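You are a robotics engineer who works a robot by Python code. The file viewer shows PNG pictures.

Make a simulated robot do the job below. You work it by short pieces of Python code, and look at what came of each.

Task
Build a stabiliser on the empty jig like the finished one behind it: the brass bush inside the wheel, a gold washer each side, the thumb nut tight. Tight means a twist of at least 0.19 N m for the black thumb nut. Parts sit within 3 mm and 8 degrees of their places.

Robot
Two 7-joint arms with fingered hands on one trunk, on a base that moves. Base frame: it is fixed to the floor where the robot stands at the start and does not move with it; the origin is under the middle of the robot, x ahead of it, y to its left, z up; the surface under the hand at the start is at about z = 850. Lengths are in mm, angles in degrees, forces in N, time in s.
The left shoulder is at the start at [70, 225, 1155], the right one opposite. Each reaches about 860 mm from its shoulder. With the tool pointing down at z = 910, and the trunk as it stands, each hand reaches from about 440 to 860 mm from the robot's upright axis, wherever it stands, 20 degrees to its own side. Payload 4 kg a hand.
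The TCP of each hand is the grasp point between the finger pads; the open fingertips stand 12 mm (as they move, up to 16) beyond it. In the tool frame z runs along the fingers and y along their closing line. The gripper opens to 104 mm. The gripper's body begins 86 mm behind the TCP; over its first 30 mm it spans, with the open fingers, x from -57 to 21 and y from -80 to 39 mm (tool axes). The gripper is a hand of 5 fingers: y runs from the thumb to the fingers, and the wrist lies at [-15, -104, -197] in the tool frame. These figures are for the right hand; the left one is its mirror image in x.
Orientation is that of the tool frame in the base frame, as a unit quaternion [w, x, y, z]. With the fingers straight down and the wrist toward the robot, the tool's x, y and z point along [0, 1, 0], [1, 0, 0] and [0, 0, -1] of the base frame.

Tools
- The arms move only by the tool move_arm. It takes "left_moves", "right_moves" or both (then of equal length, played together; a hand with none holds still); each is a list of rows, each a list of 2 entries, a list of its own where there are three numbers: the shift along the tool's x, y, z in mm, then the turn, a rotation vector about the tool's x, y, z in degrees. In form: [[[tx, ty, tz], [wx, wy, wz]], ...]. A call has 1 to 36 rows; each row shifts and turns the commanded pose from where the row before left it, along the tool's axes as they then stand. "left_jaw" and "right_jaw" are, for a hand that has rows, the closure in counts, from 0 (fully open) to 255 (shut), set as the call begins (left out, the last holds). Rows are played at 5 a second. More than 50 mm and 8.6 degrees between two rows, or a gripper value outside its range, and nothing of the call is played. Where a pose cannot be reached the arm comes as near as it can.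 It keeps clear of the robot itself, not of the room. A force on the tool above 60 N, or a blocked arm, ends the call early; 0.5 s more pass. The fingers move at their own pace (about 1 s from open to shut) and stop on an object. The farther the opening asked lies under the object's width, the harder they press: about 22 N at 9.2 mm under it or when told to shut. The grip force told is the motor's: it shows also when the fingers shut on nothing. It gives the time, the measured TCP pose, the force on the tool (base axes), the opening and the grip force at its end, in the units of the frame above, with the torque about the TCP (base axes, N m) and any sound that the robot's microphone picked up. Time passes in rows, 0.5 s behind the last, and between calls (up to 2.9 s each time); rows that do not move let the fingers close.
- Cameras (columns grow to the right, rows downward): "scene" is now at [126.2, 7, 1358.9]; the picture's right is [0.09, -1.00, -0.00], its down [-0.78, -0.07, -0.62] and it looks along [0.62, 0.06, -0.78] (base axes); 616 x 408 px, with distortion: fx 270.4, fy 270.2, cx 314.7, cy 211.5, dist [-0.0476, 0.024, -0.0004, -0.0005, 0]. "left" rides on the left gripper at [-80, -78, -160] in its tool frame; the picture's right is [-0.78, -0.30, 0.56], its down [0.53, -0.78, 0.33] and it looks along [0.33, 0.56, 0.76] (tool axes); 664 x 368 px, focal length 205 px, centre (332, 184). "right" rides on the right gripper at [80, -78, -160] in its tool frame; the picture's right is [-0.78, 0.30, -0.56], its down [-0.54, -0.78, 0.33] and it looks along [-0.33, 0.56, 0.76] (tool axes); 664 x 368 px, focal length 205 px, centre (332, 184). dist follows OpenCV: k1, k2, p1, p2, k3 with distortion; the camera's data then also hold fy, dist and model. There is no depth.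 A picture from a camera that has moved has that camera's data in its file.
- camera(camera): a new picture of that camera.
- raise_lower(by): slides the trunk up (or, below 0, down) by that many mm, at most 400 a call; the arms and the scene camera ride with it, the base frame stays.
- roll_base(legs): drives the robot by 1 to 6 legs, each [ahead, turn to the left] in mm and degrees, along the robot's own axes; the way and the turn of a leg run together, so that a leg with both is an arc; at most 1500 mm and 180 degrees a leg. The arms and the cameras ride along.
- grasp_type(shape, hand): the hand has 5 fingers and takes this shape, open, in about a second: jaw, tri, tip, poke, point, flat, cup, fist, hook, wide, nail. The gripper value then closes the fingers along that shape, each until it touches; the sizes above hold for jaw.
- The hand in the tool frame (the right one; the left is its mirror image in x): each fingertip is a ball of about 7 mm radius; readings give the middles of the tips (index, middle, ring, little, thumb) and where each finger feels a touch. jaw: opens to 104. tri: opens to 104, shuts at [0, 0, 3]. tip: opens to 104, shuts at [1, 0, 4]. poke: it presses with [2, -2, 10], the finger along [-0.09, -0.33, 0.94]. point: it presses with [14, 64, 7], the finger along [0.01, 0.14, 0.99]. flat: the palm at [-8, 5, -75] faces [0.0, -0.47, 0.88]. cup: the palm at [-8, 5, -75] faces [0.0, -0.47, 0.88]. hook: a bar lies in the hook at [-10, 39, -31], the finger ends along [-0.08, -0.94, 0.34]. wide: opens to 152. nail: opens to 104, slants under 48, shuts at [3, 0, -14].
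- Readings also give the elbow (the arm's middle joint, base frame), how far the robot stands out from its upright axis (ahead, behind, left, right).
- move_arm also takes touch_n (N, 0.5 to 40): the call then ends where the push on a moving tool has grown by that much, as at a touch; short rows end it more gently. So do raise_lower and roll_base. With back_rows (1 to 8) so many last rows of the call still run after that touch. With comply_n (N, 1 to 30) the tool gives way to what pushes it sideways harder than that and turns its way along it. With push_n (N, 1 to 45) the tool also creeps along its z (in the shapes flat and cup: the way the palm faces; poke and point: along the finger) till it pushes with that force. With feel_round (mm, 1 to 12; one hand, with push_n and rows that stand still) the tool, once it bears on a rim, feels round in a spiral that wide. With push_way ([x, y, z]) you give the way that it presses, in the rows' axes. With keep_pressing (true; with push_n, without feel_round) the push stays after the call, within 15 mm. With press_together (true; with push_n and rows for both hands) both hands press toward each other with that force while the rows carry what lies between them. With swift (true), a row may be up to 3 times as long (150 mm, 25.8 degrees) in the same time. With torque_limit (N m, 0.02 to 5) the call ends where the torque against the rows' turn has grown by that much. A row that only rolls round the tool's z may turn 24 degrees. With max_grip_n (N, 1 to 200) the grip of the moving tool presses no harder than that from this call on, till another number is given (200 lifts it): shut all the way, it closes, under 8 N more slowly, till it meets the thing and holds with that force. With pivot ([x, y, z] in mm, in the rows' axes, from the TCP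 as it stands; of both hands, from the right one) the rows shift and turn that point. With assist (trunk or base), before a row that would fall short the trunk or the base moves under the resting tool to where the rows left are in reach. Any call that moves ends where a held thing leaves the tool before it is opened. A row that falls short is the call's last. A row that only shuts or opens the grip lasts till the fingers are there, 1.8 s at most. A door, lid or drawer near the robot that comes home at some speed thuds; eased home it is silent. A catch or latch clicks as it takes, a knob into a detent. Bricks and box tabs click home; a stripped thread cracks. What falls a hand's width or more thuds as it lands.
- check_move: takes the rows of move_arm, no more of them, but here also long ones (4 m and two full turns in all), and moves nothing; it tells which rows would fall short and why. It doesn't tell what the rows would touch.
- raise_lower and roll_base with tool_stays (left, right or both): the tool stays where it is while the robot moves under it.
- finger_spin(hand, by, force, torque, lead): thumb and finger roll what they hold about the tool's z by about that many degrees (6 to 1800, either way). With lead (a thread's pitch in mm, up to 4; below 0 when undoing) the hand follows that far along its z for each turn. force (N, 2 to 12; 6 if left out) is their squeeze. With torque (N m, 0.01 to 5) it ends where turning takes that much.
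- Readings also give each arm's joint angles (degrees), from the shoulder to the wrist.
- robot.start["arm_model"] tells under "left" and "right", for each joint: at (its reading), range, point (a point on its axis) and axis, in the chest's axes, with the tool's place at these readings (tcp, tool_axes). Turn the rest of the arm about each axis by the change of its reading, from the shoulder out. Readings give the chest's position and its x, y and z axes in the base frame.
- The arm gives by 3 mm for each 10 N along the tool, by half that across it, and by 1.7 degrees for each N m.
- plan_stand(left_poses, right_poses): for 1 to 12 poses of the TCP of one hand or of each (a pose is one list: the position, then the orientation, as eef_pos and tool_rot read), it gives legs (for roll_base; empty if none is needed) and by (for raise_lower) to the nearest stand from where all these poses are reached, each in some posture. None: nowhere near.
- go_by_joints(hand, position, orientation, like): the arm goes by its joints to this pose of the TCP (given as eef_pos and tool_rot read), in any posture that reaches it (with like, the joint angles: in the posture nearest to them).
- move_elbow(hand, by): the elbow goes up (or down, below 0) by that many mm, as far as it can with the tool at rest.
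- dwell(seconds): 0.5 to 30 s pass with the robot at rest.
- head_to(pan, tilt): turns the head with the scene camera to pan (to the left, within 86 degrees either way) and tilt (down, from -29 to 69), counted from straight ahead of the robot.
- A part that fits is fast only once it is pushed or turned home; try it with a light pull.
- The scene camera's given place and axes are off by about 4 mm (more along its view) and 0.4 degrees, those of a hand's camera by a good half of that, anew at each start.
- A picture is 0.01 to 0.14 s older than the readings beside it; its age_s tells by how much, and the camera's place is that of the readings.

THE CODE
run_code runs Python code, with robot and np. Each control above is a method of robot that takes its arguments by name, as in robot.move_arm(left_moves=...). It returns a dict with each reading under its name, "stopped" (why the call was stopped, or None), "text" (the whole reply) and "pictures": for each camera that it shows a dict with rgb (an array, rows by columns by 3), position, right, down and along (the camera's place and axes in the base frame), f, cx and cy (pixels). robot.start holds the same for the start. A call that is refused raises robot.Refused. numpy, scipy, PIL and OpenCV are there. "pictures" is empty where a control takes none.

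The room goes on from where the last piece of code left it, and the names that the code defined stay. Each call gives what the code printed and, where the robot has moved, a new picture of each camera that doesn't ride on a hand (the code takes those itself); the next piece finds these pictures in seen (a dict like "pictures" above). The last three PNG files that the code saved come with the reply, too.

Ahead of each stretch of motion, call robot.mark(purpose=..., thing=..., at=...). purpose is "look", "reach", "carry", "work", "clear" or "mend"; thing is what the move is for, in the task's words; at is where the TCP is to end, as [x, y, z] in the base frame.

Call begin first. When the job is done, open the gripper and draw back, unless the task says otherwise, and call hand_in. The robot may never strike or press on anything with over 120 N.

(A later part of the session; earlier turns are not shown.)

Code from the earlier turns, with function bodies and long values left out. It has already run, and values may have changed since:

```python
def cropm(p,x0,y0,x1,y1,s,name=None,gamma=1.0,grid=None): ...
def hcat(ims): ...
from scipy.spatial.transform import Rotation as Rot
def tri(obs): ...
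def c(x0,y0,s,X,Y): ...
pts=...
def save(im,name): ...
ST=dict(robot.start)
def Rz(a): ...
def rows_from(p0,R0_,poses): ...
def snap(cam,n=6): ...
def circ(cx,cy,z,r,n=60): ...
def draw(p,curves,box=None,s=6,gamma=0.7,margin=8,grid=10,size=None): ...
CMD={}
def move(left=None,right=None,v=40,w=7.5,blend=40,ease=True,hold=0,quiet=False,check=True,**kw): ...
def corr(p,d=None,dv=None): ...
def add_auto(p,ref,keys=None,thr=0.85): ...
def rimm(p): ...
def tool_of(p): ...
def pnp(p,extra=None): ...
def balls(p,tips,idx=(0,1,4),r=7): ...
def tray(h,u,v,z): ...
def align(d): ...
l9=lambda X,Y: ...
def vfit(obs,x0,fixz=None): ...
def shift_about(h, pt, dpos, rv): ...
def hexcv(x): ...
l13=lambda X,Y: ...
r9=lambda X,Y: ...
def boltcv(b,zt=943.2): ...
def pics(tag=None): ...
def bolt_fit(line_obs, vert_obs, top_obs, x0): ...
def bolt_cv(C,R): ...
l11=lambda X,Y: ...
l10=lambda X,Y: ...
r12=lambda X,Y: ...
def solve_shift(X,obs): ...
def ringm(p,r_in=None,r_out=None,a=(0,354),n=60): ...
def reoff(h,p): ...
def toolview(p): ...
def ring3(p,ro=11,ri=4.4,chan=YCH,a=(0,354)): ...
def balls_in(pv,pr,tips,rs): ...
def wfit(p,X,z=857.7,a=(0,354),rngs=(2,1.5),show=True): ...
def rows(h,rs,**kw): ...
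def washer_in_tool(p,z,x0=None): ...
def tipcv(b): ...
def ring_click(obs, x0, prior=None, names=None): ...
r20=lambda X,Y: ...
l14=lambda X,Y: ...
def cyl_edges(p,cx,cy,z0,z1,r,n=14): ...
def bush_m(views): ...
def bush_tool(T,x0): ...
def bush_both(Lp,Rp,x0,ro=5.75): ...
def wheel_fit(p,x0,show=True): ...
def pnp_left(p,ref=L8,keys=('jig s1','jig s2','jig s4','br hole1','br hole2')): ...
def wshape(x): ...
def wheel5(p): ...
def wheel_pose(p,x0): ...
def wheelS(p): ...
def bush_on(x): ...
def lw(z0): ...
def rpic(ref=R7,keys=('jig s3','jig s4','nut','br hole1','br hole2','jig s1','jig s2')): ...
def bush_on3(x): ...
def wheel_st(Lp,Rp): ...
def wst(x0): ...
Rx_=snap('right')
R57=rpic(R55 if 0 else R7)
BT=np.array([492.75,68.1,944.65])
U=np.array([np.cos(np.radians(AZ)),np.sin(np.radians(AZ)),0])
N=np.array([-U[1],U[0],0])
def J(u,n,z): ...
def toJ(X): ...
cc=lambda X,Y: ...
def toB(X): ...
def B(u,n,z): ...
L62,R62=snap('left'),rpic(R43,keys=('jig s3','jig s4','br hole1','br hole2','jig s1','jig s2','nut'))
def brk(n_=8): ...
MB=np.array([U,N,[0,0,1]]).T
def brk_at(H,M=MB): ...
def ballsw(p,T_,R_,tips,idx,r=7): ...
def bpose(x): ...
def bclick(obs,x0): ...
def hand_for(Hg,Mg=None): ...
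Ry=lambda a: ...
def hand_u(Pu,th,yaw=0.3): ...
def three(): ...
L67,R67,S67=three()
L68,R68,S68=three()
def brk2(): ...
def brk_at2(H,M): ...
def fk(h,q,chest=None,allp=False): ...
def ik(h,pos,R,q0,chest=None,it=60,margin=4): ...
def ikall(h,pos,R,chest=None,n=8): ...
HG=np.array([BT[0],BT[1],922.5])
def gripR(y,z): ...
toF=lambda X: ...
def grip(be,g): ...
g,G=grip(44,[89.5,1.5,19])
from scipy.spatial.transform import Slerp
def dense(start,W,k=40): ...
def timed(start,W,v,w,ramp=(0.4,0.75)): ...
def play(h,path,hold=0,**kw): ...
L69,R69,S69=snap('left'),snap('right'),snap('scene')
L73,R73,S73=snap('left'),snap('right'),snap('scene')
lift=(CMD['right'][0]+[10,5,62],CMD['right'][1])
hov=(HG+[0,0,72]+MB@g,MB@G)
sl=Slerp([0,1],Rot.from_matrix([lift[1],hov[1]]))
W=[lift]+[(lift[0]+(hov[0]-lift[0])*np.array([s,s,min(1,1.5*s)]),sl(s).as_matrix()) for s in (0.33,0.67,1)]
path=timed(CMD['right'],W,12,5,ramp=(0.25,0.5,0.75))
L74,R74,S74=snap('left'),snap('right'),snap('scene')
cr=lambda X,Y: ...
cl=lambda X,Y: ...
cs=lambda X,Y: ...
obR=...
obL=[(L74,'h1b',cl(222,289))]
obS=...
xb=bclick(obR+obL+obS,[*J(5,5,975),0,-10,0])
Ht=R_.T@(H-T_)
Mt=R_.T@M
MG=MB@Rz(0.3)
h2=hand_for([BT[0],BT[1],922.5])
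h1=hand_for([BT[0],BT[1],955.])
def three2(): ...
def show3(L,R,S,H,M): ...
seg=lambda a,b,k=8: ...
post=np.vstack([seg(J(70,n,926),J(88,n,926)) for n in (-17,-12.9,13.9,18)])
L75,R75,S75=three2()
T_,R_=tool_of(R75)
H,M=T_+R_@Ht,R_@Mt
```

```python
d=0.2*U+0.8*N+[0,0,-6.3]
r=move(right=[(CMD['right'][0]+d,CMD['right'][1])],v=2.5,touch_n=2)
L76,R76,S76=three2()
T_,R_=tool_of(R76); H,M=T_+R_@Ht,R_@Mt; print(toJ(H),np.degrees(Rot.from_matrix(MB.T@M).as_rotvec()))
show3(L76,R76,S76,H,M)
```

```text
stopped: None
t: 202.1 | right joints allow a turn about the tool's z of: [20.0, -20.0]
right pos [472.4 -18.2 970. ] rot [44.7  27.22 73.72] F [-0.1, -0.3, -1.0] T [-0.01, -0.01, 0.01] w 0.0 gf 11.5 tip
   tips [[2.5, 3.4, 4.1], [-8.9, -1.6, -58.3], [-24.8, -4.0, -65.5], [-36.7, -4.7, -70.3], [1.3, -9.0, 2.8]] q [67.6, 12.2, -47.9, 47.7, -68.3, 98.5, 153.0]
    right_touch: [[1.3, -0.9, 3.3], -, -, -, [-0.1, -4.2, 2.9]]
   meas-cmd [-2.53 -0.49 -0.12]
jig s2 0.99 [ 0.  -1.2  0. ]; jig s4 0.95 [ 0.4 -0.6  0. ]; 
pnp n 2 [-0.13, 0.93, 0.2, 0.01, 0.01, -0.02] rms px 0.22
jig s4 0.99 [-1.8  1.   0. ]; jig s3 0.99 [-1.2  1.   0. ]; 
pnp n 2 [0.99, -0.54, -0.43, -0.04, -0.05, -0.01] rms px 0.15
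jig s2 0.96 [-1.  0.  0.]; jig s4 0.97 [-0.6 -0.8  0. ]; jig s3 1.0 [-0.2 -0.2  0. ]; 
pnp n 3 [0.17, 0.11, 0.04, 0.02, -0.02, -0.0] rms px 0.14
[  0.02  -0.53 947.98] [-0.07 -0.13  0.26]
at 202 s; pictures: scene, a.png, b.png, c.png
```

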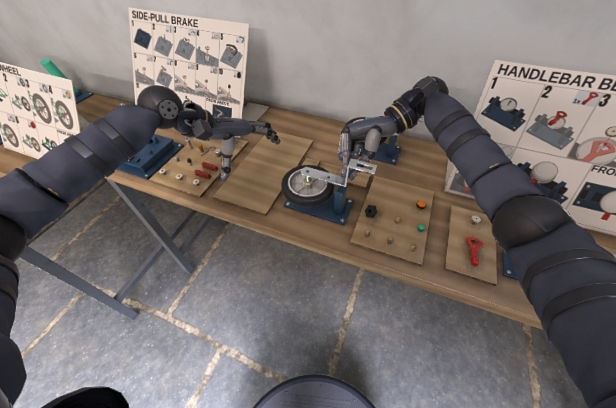

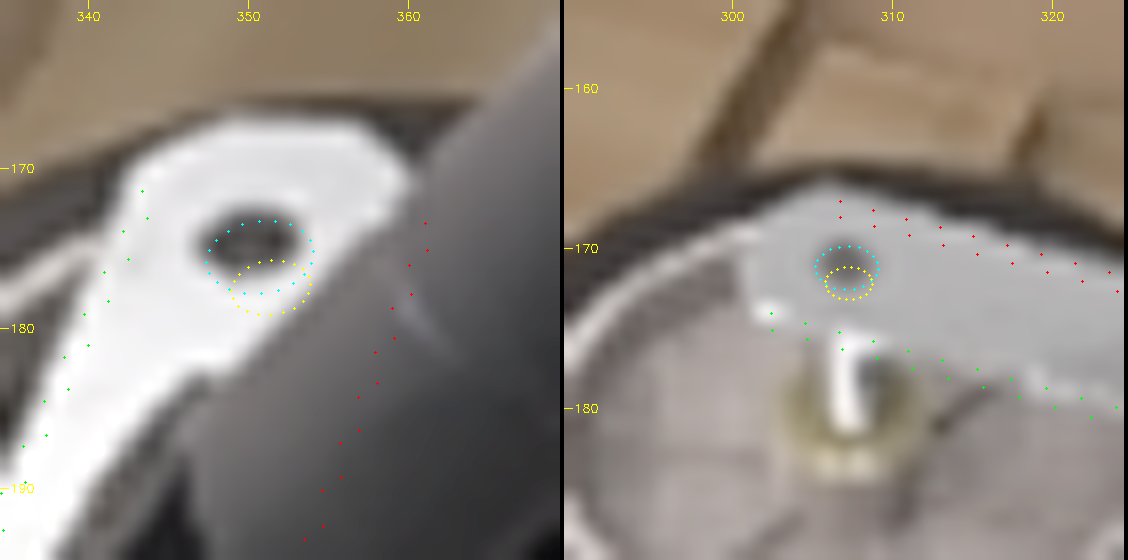

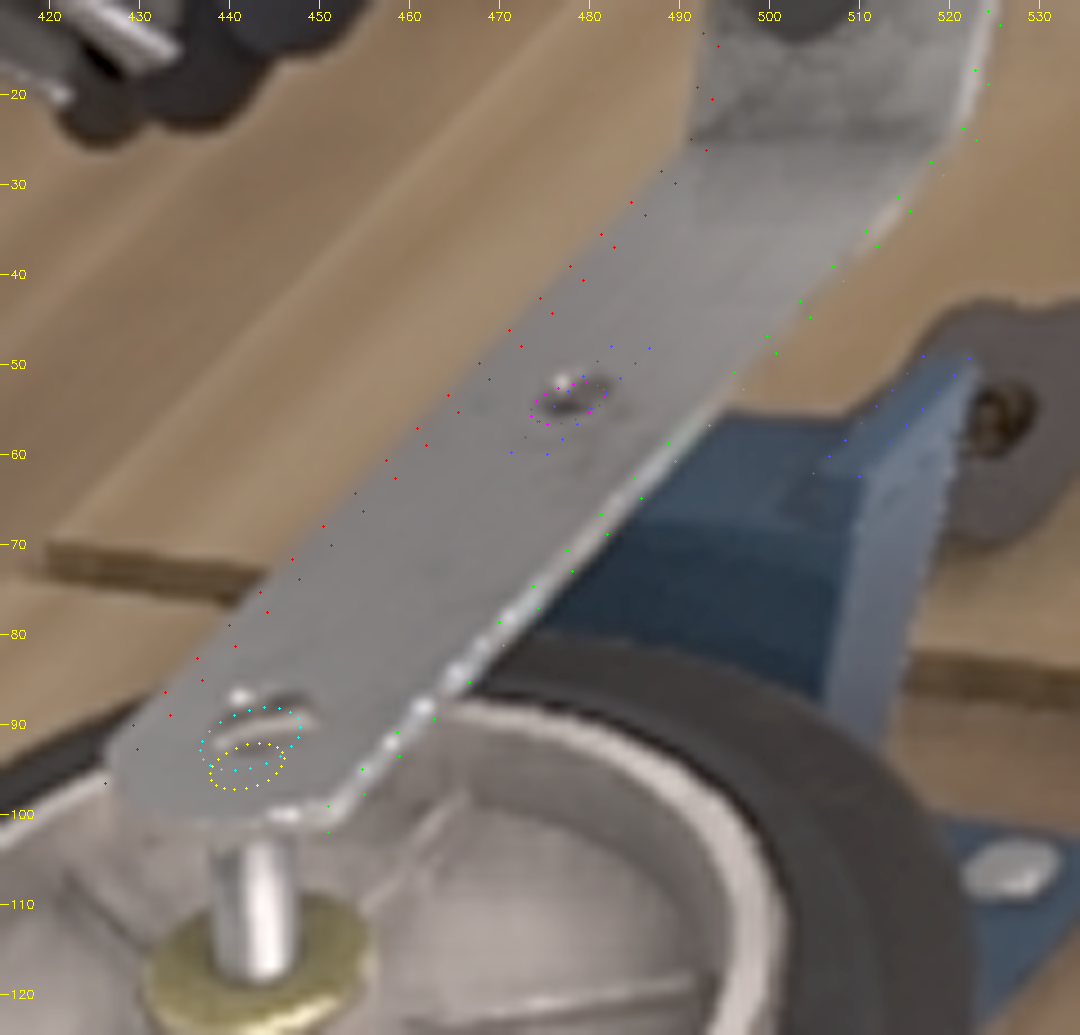

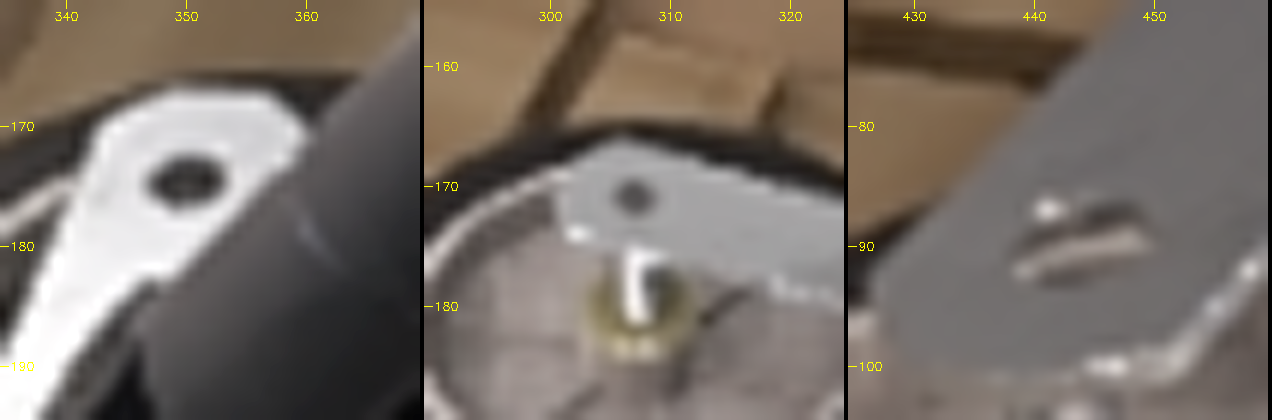

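```python
Xh,e=tri([(corr(R76),*c(335,160,12,187,182)),(corr(L76),*c(425,70,12,1083-848,242)),(corr(S76),*c(290,155,12,634-424,196))]); print(toJ(Xh),e)
Xh0,e=tri([(corr(R75),*c(335,160,12,200,200)),(corr(L75),*c(425,70,12,1066-848,184)),(corr(S75),*c(290,155,12,634-424,171))]); print(toJ(Xh0),e)
# bolt tip from the views without the bracket
print(toJ(tri([(corr(L74),*c(400,0,6,257,570)),(corr(S74),*c(270,100,7,262,505)),(corr(R67),*c(210,170,6,131,270))])[0]))
save(hcat([draw(L74,[circ(*BT,3.2,20),circ(BT[0],BT[1],920,4,20)],(425,80,460,130),14),draw(L62,[circ(*BT,3.2,20),circ(BT[0],BT[1],920,4,20)],(425,80,460,130),14)]),'/tmp/a.png')
save(hcat([cropm(L75,425,75,460,125,14,None,0.9,10),cropm(L76,425,75,460,125,14,None,0.9,10)]),'/tmp/b.png')
```

```text
[  0.55  -1.65 949.83] [[-0.4, 0.0], [-0.3, -0.0], [0.2, 0.2]]
[  0.35  -0.69 954.72] [[-0.5, 0.0], [-0.4, -0.1], [0.2, 0.3]]
[ -0.23  -0.15 944.7 ]
at 202 s; pictures: a.png, b.png
```

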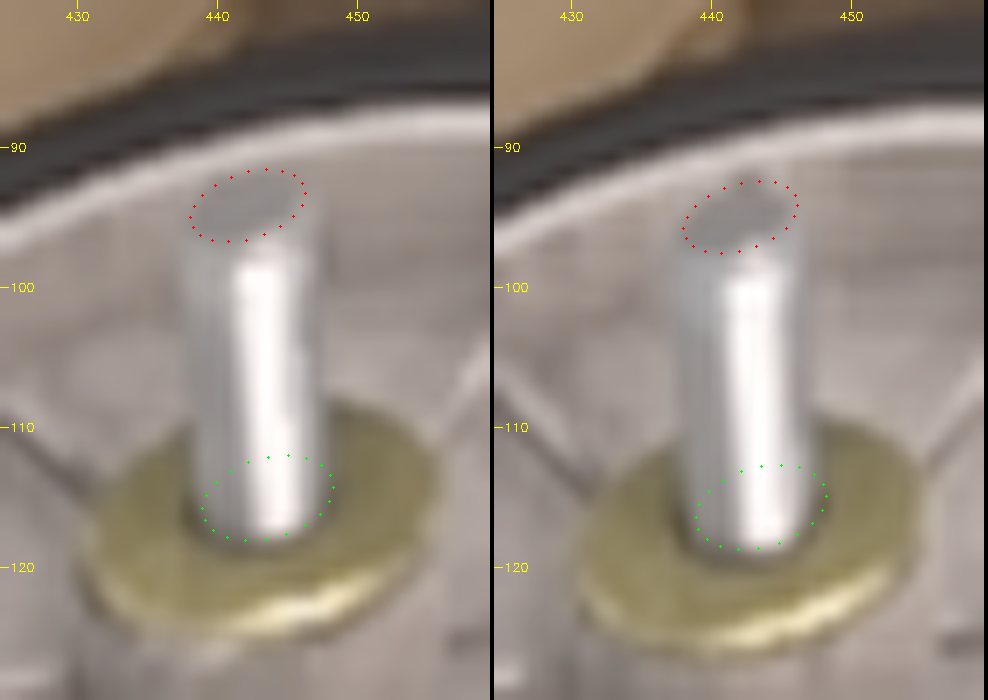

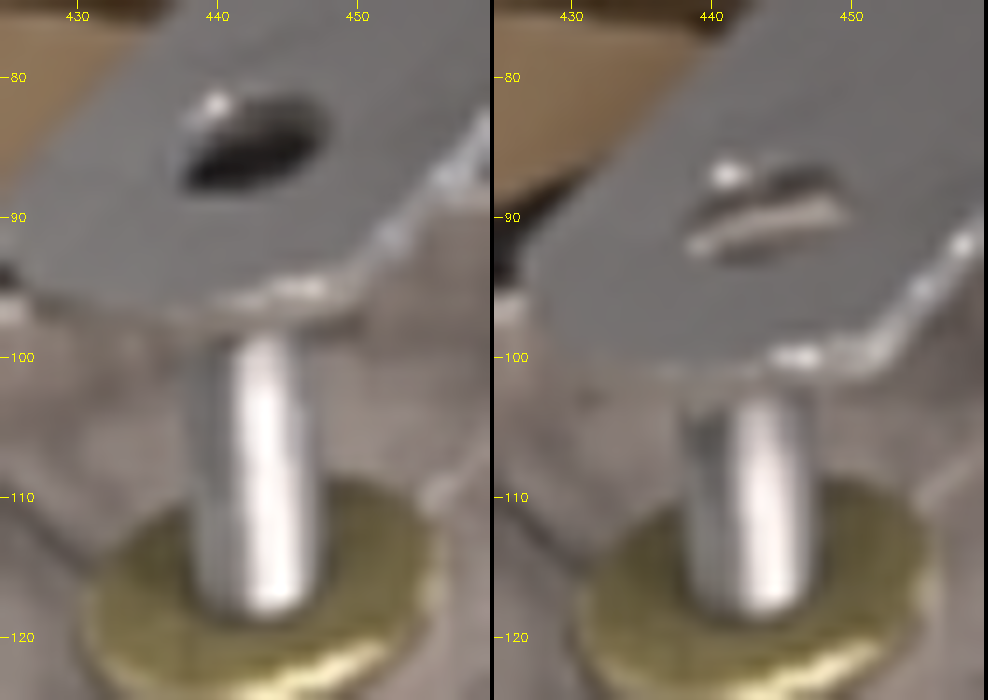

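```python
p0,Rr=CMD['right']; d=-0.6*U+1.5*N
r=play('right',[(p0+0.6*d+[0,0,-0.3],Rr),(p0+d+[0,0,-1],Rr),(p0+d+[0,0,-2],Rr),(p0+d+[0,0,-3.5],Rr),(p0+d+[0,0,-5.5],Rr),(p0+d+[0,0,-7.5],Rr),(p0+d+[0,0,-9],Rr)],touch_n=2)
L77,R77,S77=three2()
T_,R_=tool_of(R77); H,M=T_+R_@Ht,R_@Mt; print(toJ(H),np.degrees(Rot.from_matrix(MB.T@M).as_rotvec()))
show3(L77,R77,S77,H,M)
```

```text
stopped: None
t: 203.8 | right joints allow a turn about the tool's z of: [20.0, -20.0]
right pos [474.1 -19.1 962.5] rot [44.7  27.22 73.72] F [0.2, -0.6, -1.0] T [-0.04, 0.02, 0.01] w 0.0 gf 11.2 tip
   tips [[2.5, 3.4, 4.1], [-8.9, -1.6, -58.3], [-24.8, -4.0, -65.5], [-36.7, -4.7, -70.3], [-0.3, -8.6, 3.1]] q [69.2, 12.9, -53.5, 46.1, -63.7, 96.6, 150.9]
    right_touch: [[2.3, -1.3, 3.9], -, -, -, [0.2, -3.3, 2.8]]
   meas-cmd [-2.44 -1.56  1.38]
jig s2 0.99 [ 0. -1.  0.]; jig s4 0.97 [ 0.4 -0.8  0. ]; 
pnp n 2 [-0.11, 0.75, 0.05, 0.02, 0.01, -0.03] rms px 0.17
jig s4 0.99 [-0.8  0.2  0. ]; jig s3 0.98 [-0.6  0.4  0. ]; 
pnp n 2 [0.46, -0.16, -0.16, -0.01, -0.02, -0.01] rms px 0.08
jig s2 0.96 [0. 0. 0.]; jig s4 0.97 [-0.8 -0.2  0. ]; jig s3 0.99 [-0.4 -0.2  0. ]; 
pnp n 3 [0.11, 0.05, 0.04, 0.0, -0.01, 0.01] rms px 0.08
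[ -0.32   1.26 939.67] [ 0.03 -0.05  0.3 ]
at 204 s; pictures: scene, a.png, b.png, c.png
```

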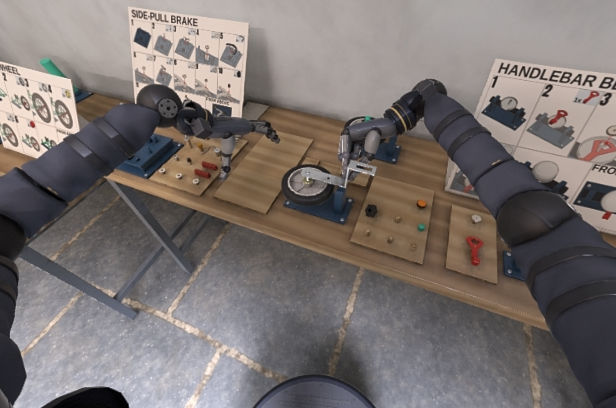

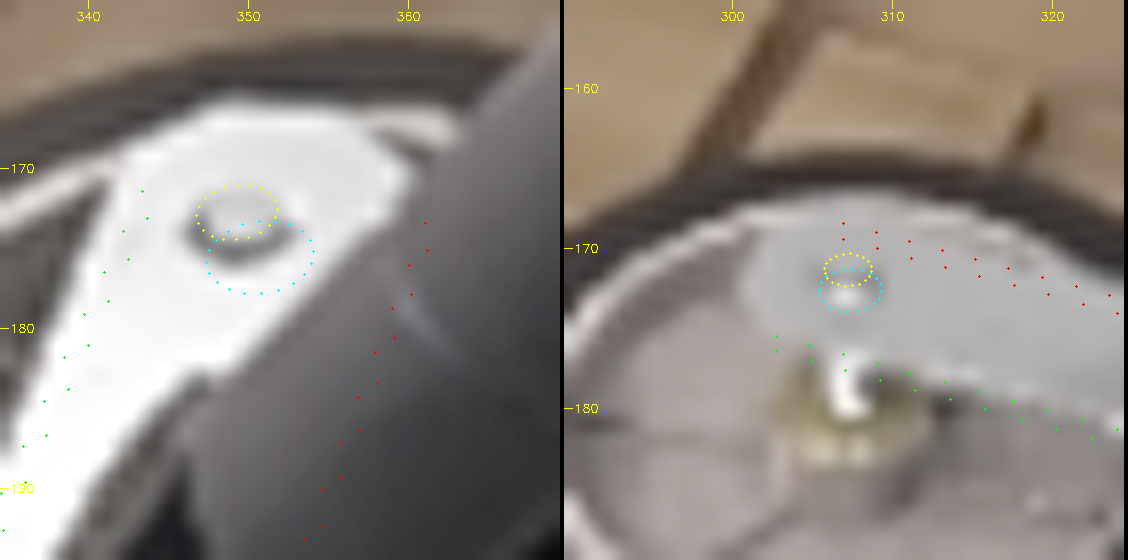

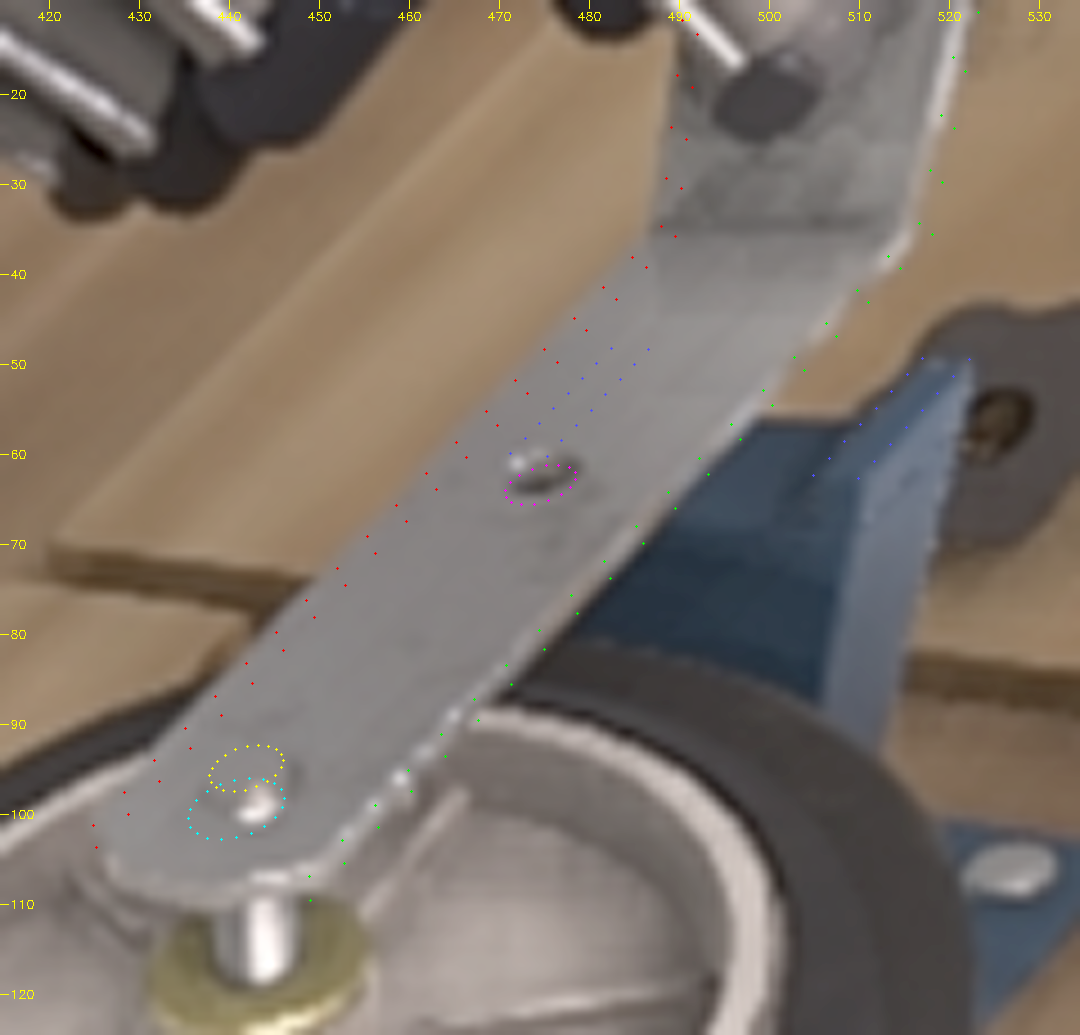

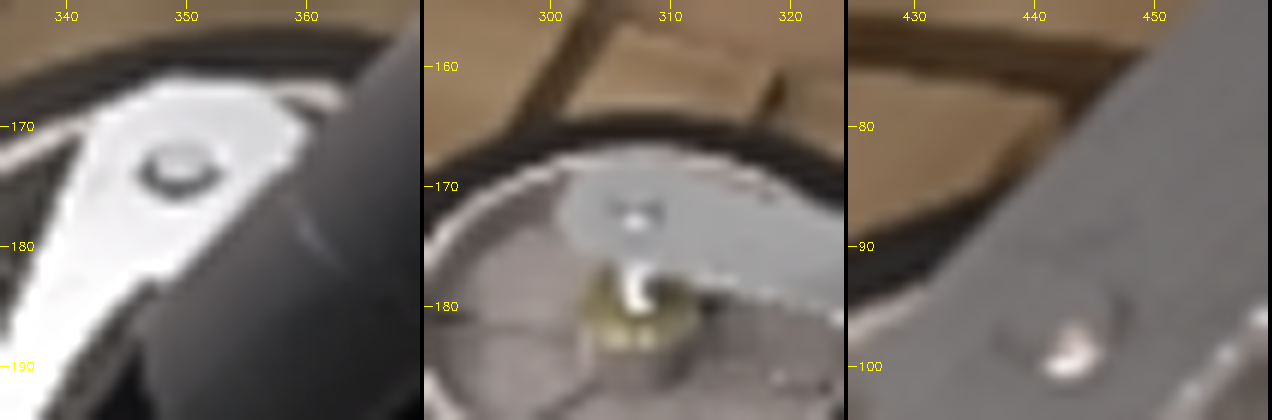

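```python
p0,Rr=CMD['right']; d=-2.0*N
r=move(right=[(p0+d+[0,0,-9.5],Rr)],v=3,touch_n=2)
L78,R78,S78=three2()
T_,R_=tool_of(R78); H,M=T_+R_@Ht,R_@Mt; print(toJ(H),np.degrees(Rot.from_matrix(MB.T@M).as_rotvec()))
save(draw(L78,brk_at2(H,M)+[post],(415,10,535,125),9),'/tmp/a.png')
save(cropm(L78,460,20,535,85,14,None,0.9,10),'/tmp/b.png')
save(draw(S78,brk_at2(H,M)+[post],(295,145,385,215),12),'/tmp/c.png')
```

```text
stopped: None
t: 205.1 | right joints allow a turn about the tool's z of: [20.0, -20.0]
right pos [471.8 -17.3 952.9] rot [44.78 27.3  73.7 ] F [0.0, 0.6, -0.5] T [-0.02, -0.01, 0.0] w 0.0 gf 10.9 tip
   tips [[2.5, 3.4, 4.1], [-8.9, -1.6, -58.3], [-24.8, -4.0, -65.5], [-36.7, -4.7, -70.3], [-0.3, -8.6, 3.1]] q [68.3, 13.0, -53.7, 46.3, -64.0, 96.0, 150.3]
    right_touch: [[2.4, -0.3, 3.8], -, -, -, [0.2, -3.9, 2.5]]
   meas-cmd [-2.82 -0.31  1.28]
jig s2 0.99 [ 0.  -1.2  0. ]; jig s4 0.95 [ 0.4 -0.6  0. ]; 
pnp n 2 [-0.13, 0.93, 0.2, 0.01, 0.01, -0.02] rms px 0.22
jig s4 0.98 [-1.8  1.   0. ]; jig s3 0.98 [-0.8  1.   0. ]; 
pnp n 2 [0.71, -0.5, -0.55, -0.04, -0.04, -0.01] rms px 0.26
jig s2 0.95 [0.  0.2 0. ]; jig s4 0.97 [-0.8 -0.2  0. ]; jig s3 0.99 [-0.4 -0.4  0. ]; 
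pnp n 3 [0.14, 0.05, 0.01, 0.0, -0.01, 0.01] rms px 0.11
[ -0.26  -0.24 931.39] [-0.03 -0.07  0.25]
at 205 s; pictures: scene, a.png, b.png, c.png
```

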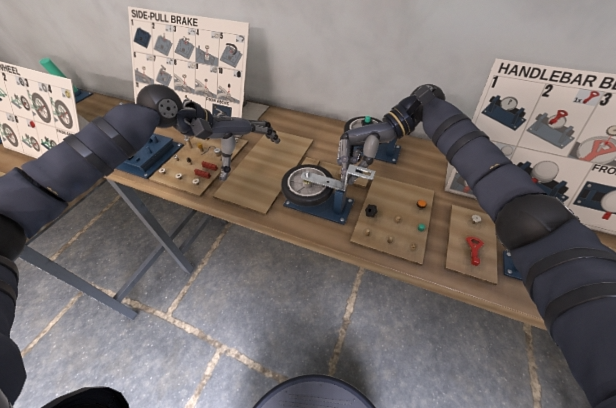

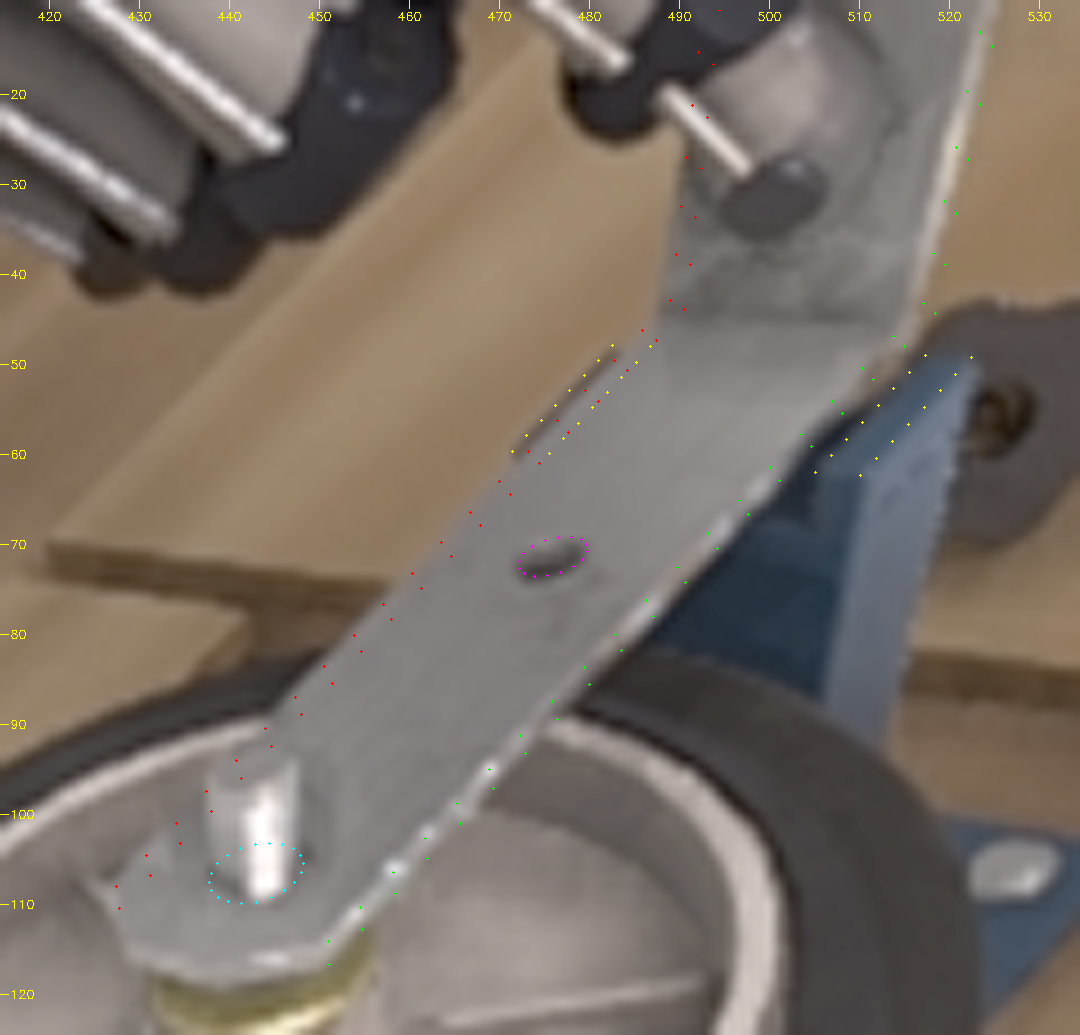

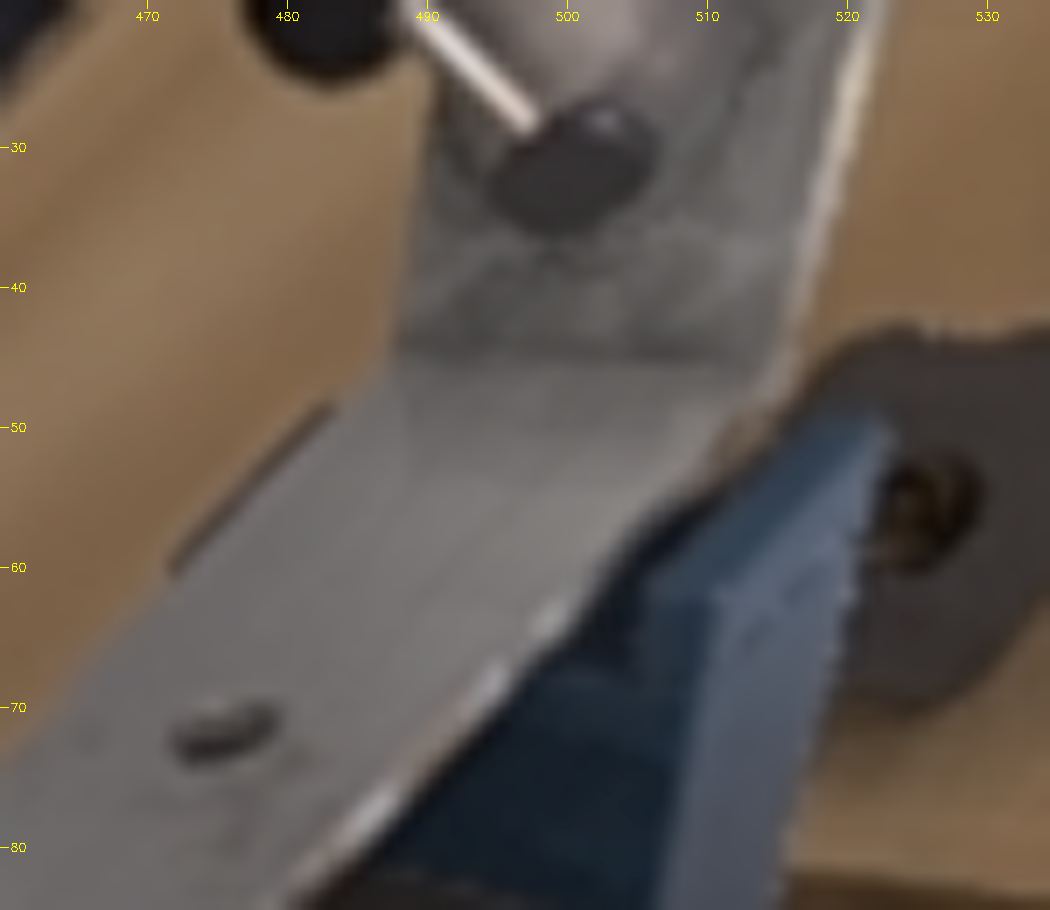

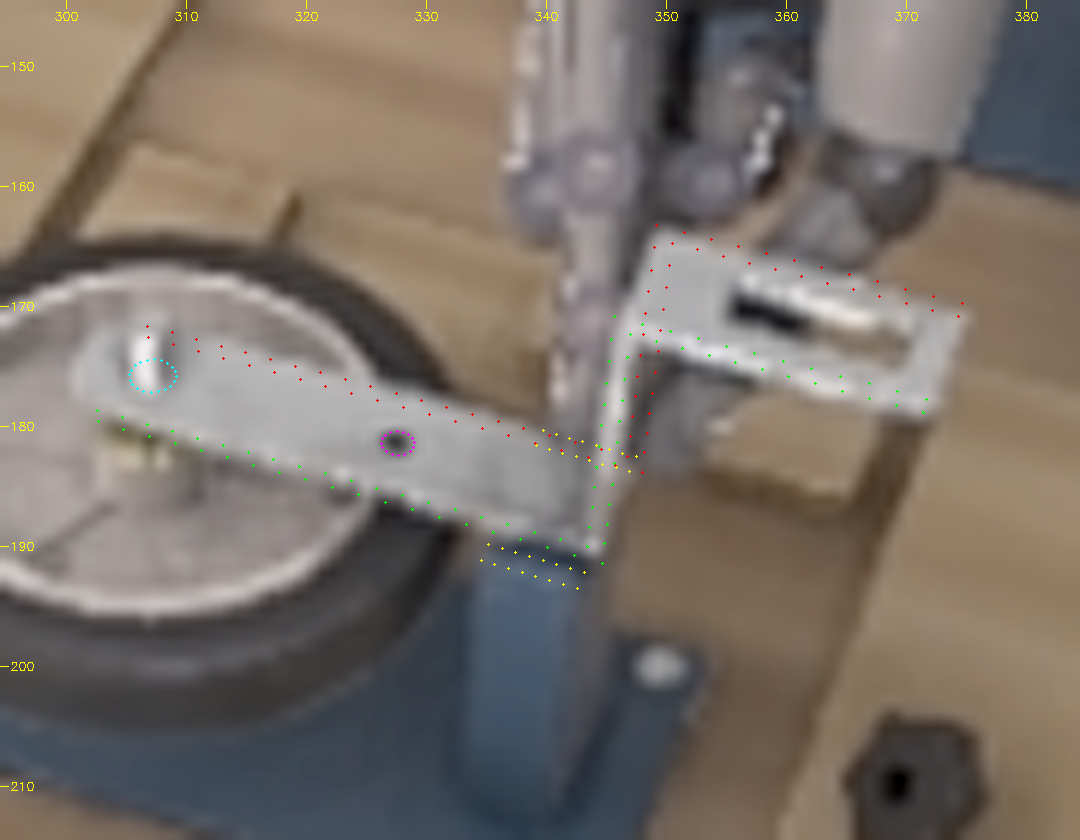

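```python
p0,Rr=CMD['right']; d=-0.6*N
r=play('right',[(p0+d*min(1,k/2)+[0,0,-z],Rr) for k,z in enumerate([1,2.5,4.5,6.5,8,9,9.7,10.4,11],1)],touch_n=2.5)
L79,R79,S79=three2()
T_,R_=tool_of(R79); H,M=T_+R_@Ht,R_@Mt; print(toJ(H),np.degrees(Rot.from_matrix(MB.T@M).as_rotvec()))
save(draw(L79,brk_at2(HG,MG)+[post],(415,10,535,130),9),'/tmp/a.png')
save(cropm(L79,415,10,535,130,9,None,0.9,10),'/tmp/b.png')
save(draw(S79,brk_at2(HG,MG)+[post],(295,145,385,215),12),'/tmp/c.png')
```

```text
stopped: stopped in row 7 (right hand): the force on the tool changed by as much as was asked; the commanded pose now lies on the row's line, as far along as the tool got
t: 207.0 | right joints allow a turn about the tool's z of: [20.0, -20.0] | stopped in row 7 (right hand): the force on the tool changed by as much as was asked; the commanded pose now lies on the row's line, as far along as the tool got
right pos [472.2 -17.  947.1] rot [44.78 27.3  73.7 ] F [0.0, -0.2, 0.1] T [-0.04, 0.03, -0.02] w 0.0 gf 10.5 tip
   tips [[2.5, 3.4, 4.1], [-8.9, -1.6, -58.3], [-24.8, -4.0, -65.5], [-36.7, -4.7, -70.3], [-0.3, -8.6, 3.1]] q [67.8, 13.0, -54.0, 46.0, -64.1, 95.7, 149.5]
    right_touch: [[2.3, -0.8, 4.6], -, -, -, [-0.1, -3.6, 2.7]]
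   meas-cmd [0. 0. 0.]
jig s2 0.99 [ 0.  -1.2  0. ]; jig s4 0.96 [ 0.4 -1.   0. ]; 
pnp n 2 [-0.11, 0.91, 0.04, 0.02, 0.01, -0.03] rms px 0.17
jig s4 0.98 [-2.2  0.4  0. ]; jig s3 0.97 [-1.6  0.8  0. ]; 
pnp n 2 [1.42, -0.29, -0.37, -0.02, -0.04, -0.03] rms px 0.21
jig s2 0.95 [-0.2  0.   0. ]; jig s4 0.97 [-1.  -0.2  0. ]; jig s3 0.99 [-0.6 -0.2  0. ]; 
pnp n 3 [0.15, 0.05, 0.07, 0.0, -0.02, 0.01] rms px 0.09
[ -0.48  -0.88 923.18] [-0.08 -0.15  0.29]
at 207 s; pictures: scene, a.png, b.png, c.png
```

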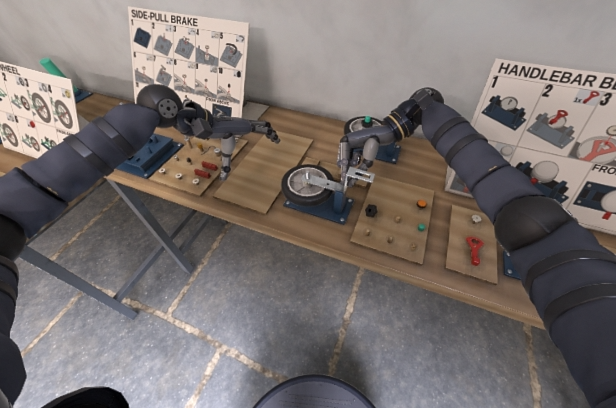

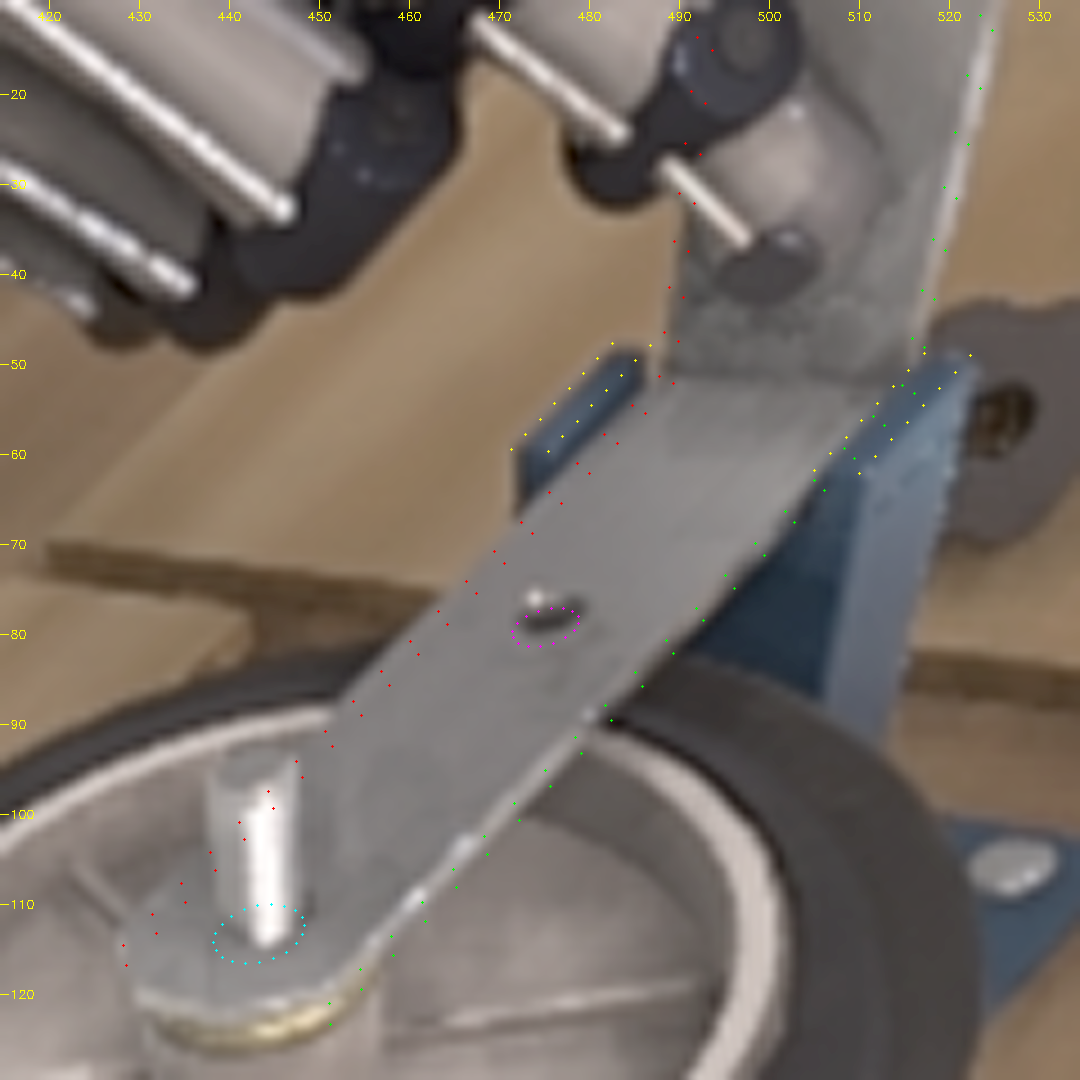

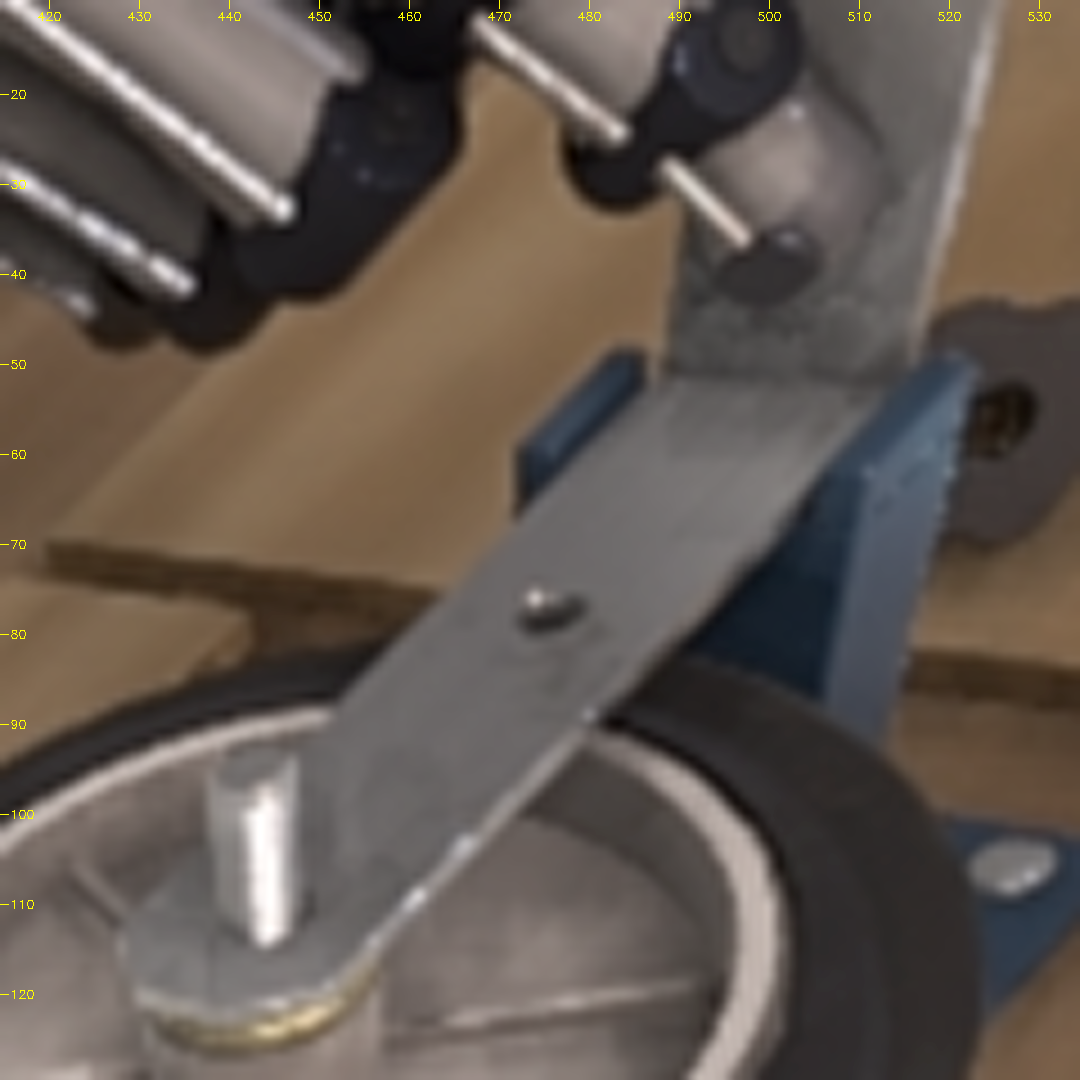

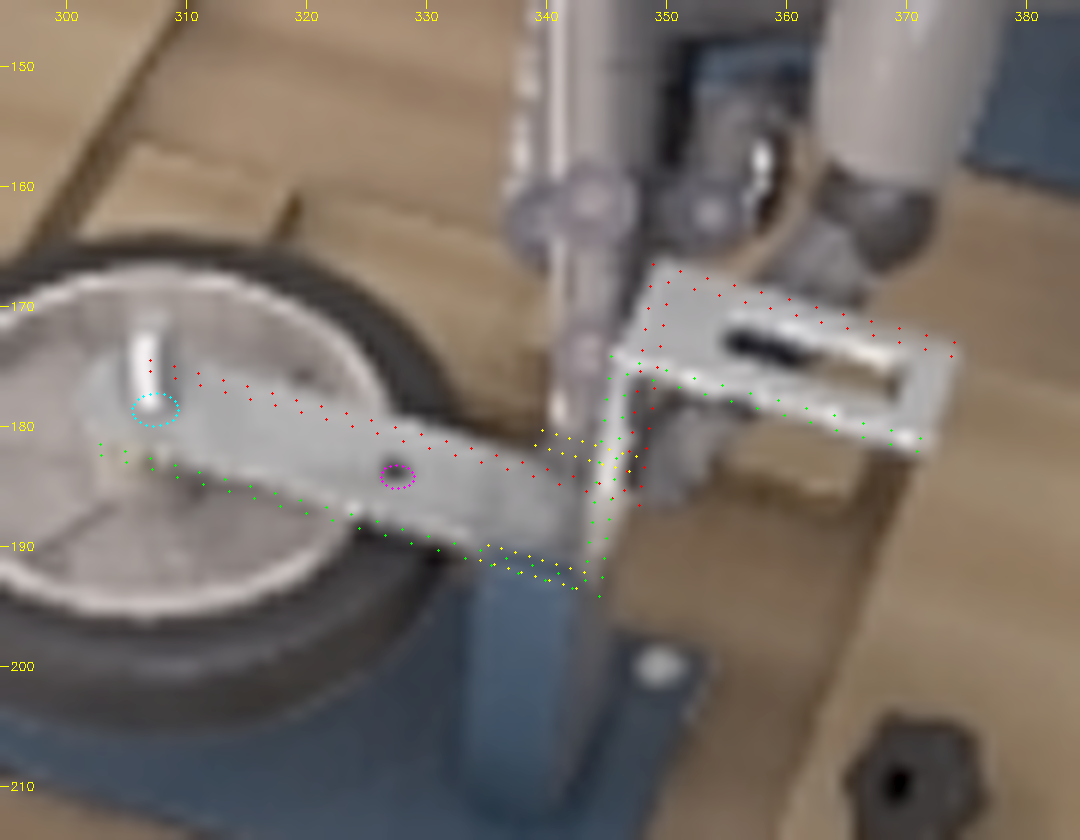

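```python
save(hcat([cropm(Rx_,375,10,425,60,10,None,0.7,10),cropm(R57,360,25,410,75,10,None,0.7,10)]),'/tmp/a.png')
save(hcat([cropm(R73,255,218,300,263,12,None,0.5,10),cropm(R69,280,235,325,280,12,None,0.5,10)]),'/tmp/b.png')
save(hcat([cropm(L68,502,35,547,80,10,None,0.5,10),cropm(S79,355,195,385,225,15,None,0.5,10),cropm(Rx_,195,178,260,243,7,None,0.5,10)]),'/tmp/c.png')
```

```text
at 207 s; pictures: a.png, b.png, c.png
```

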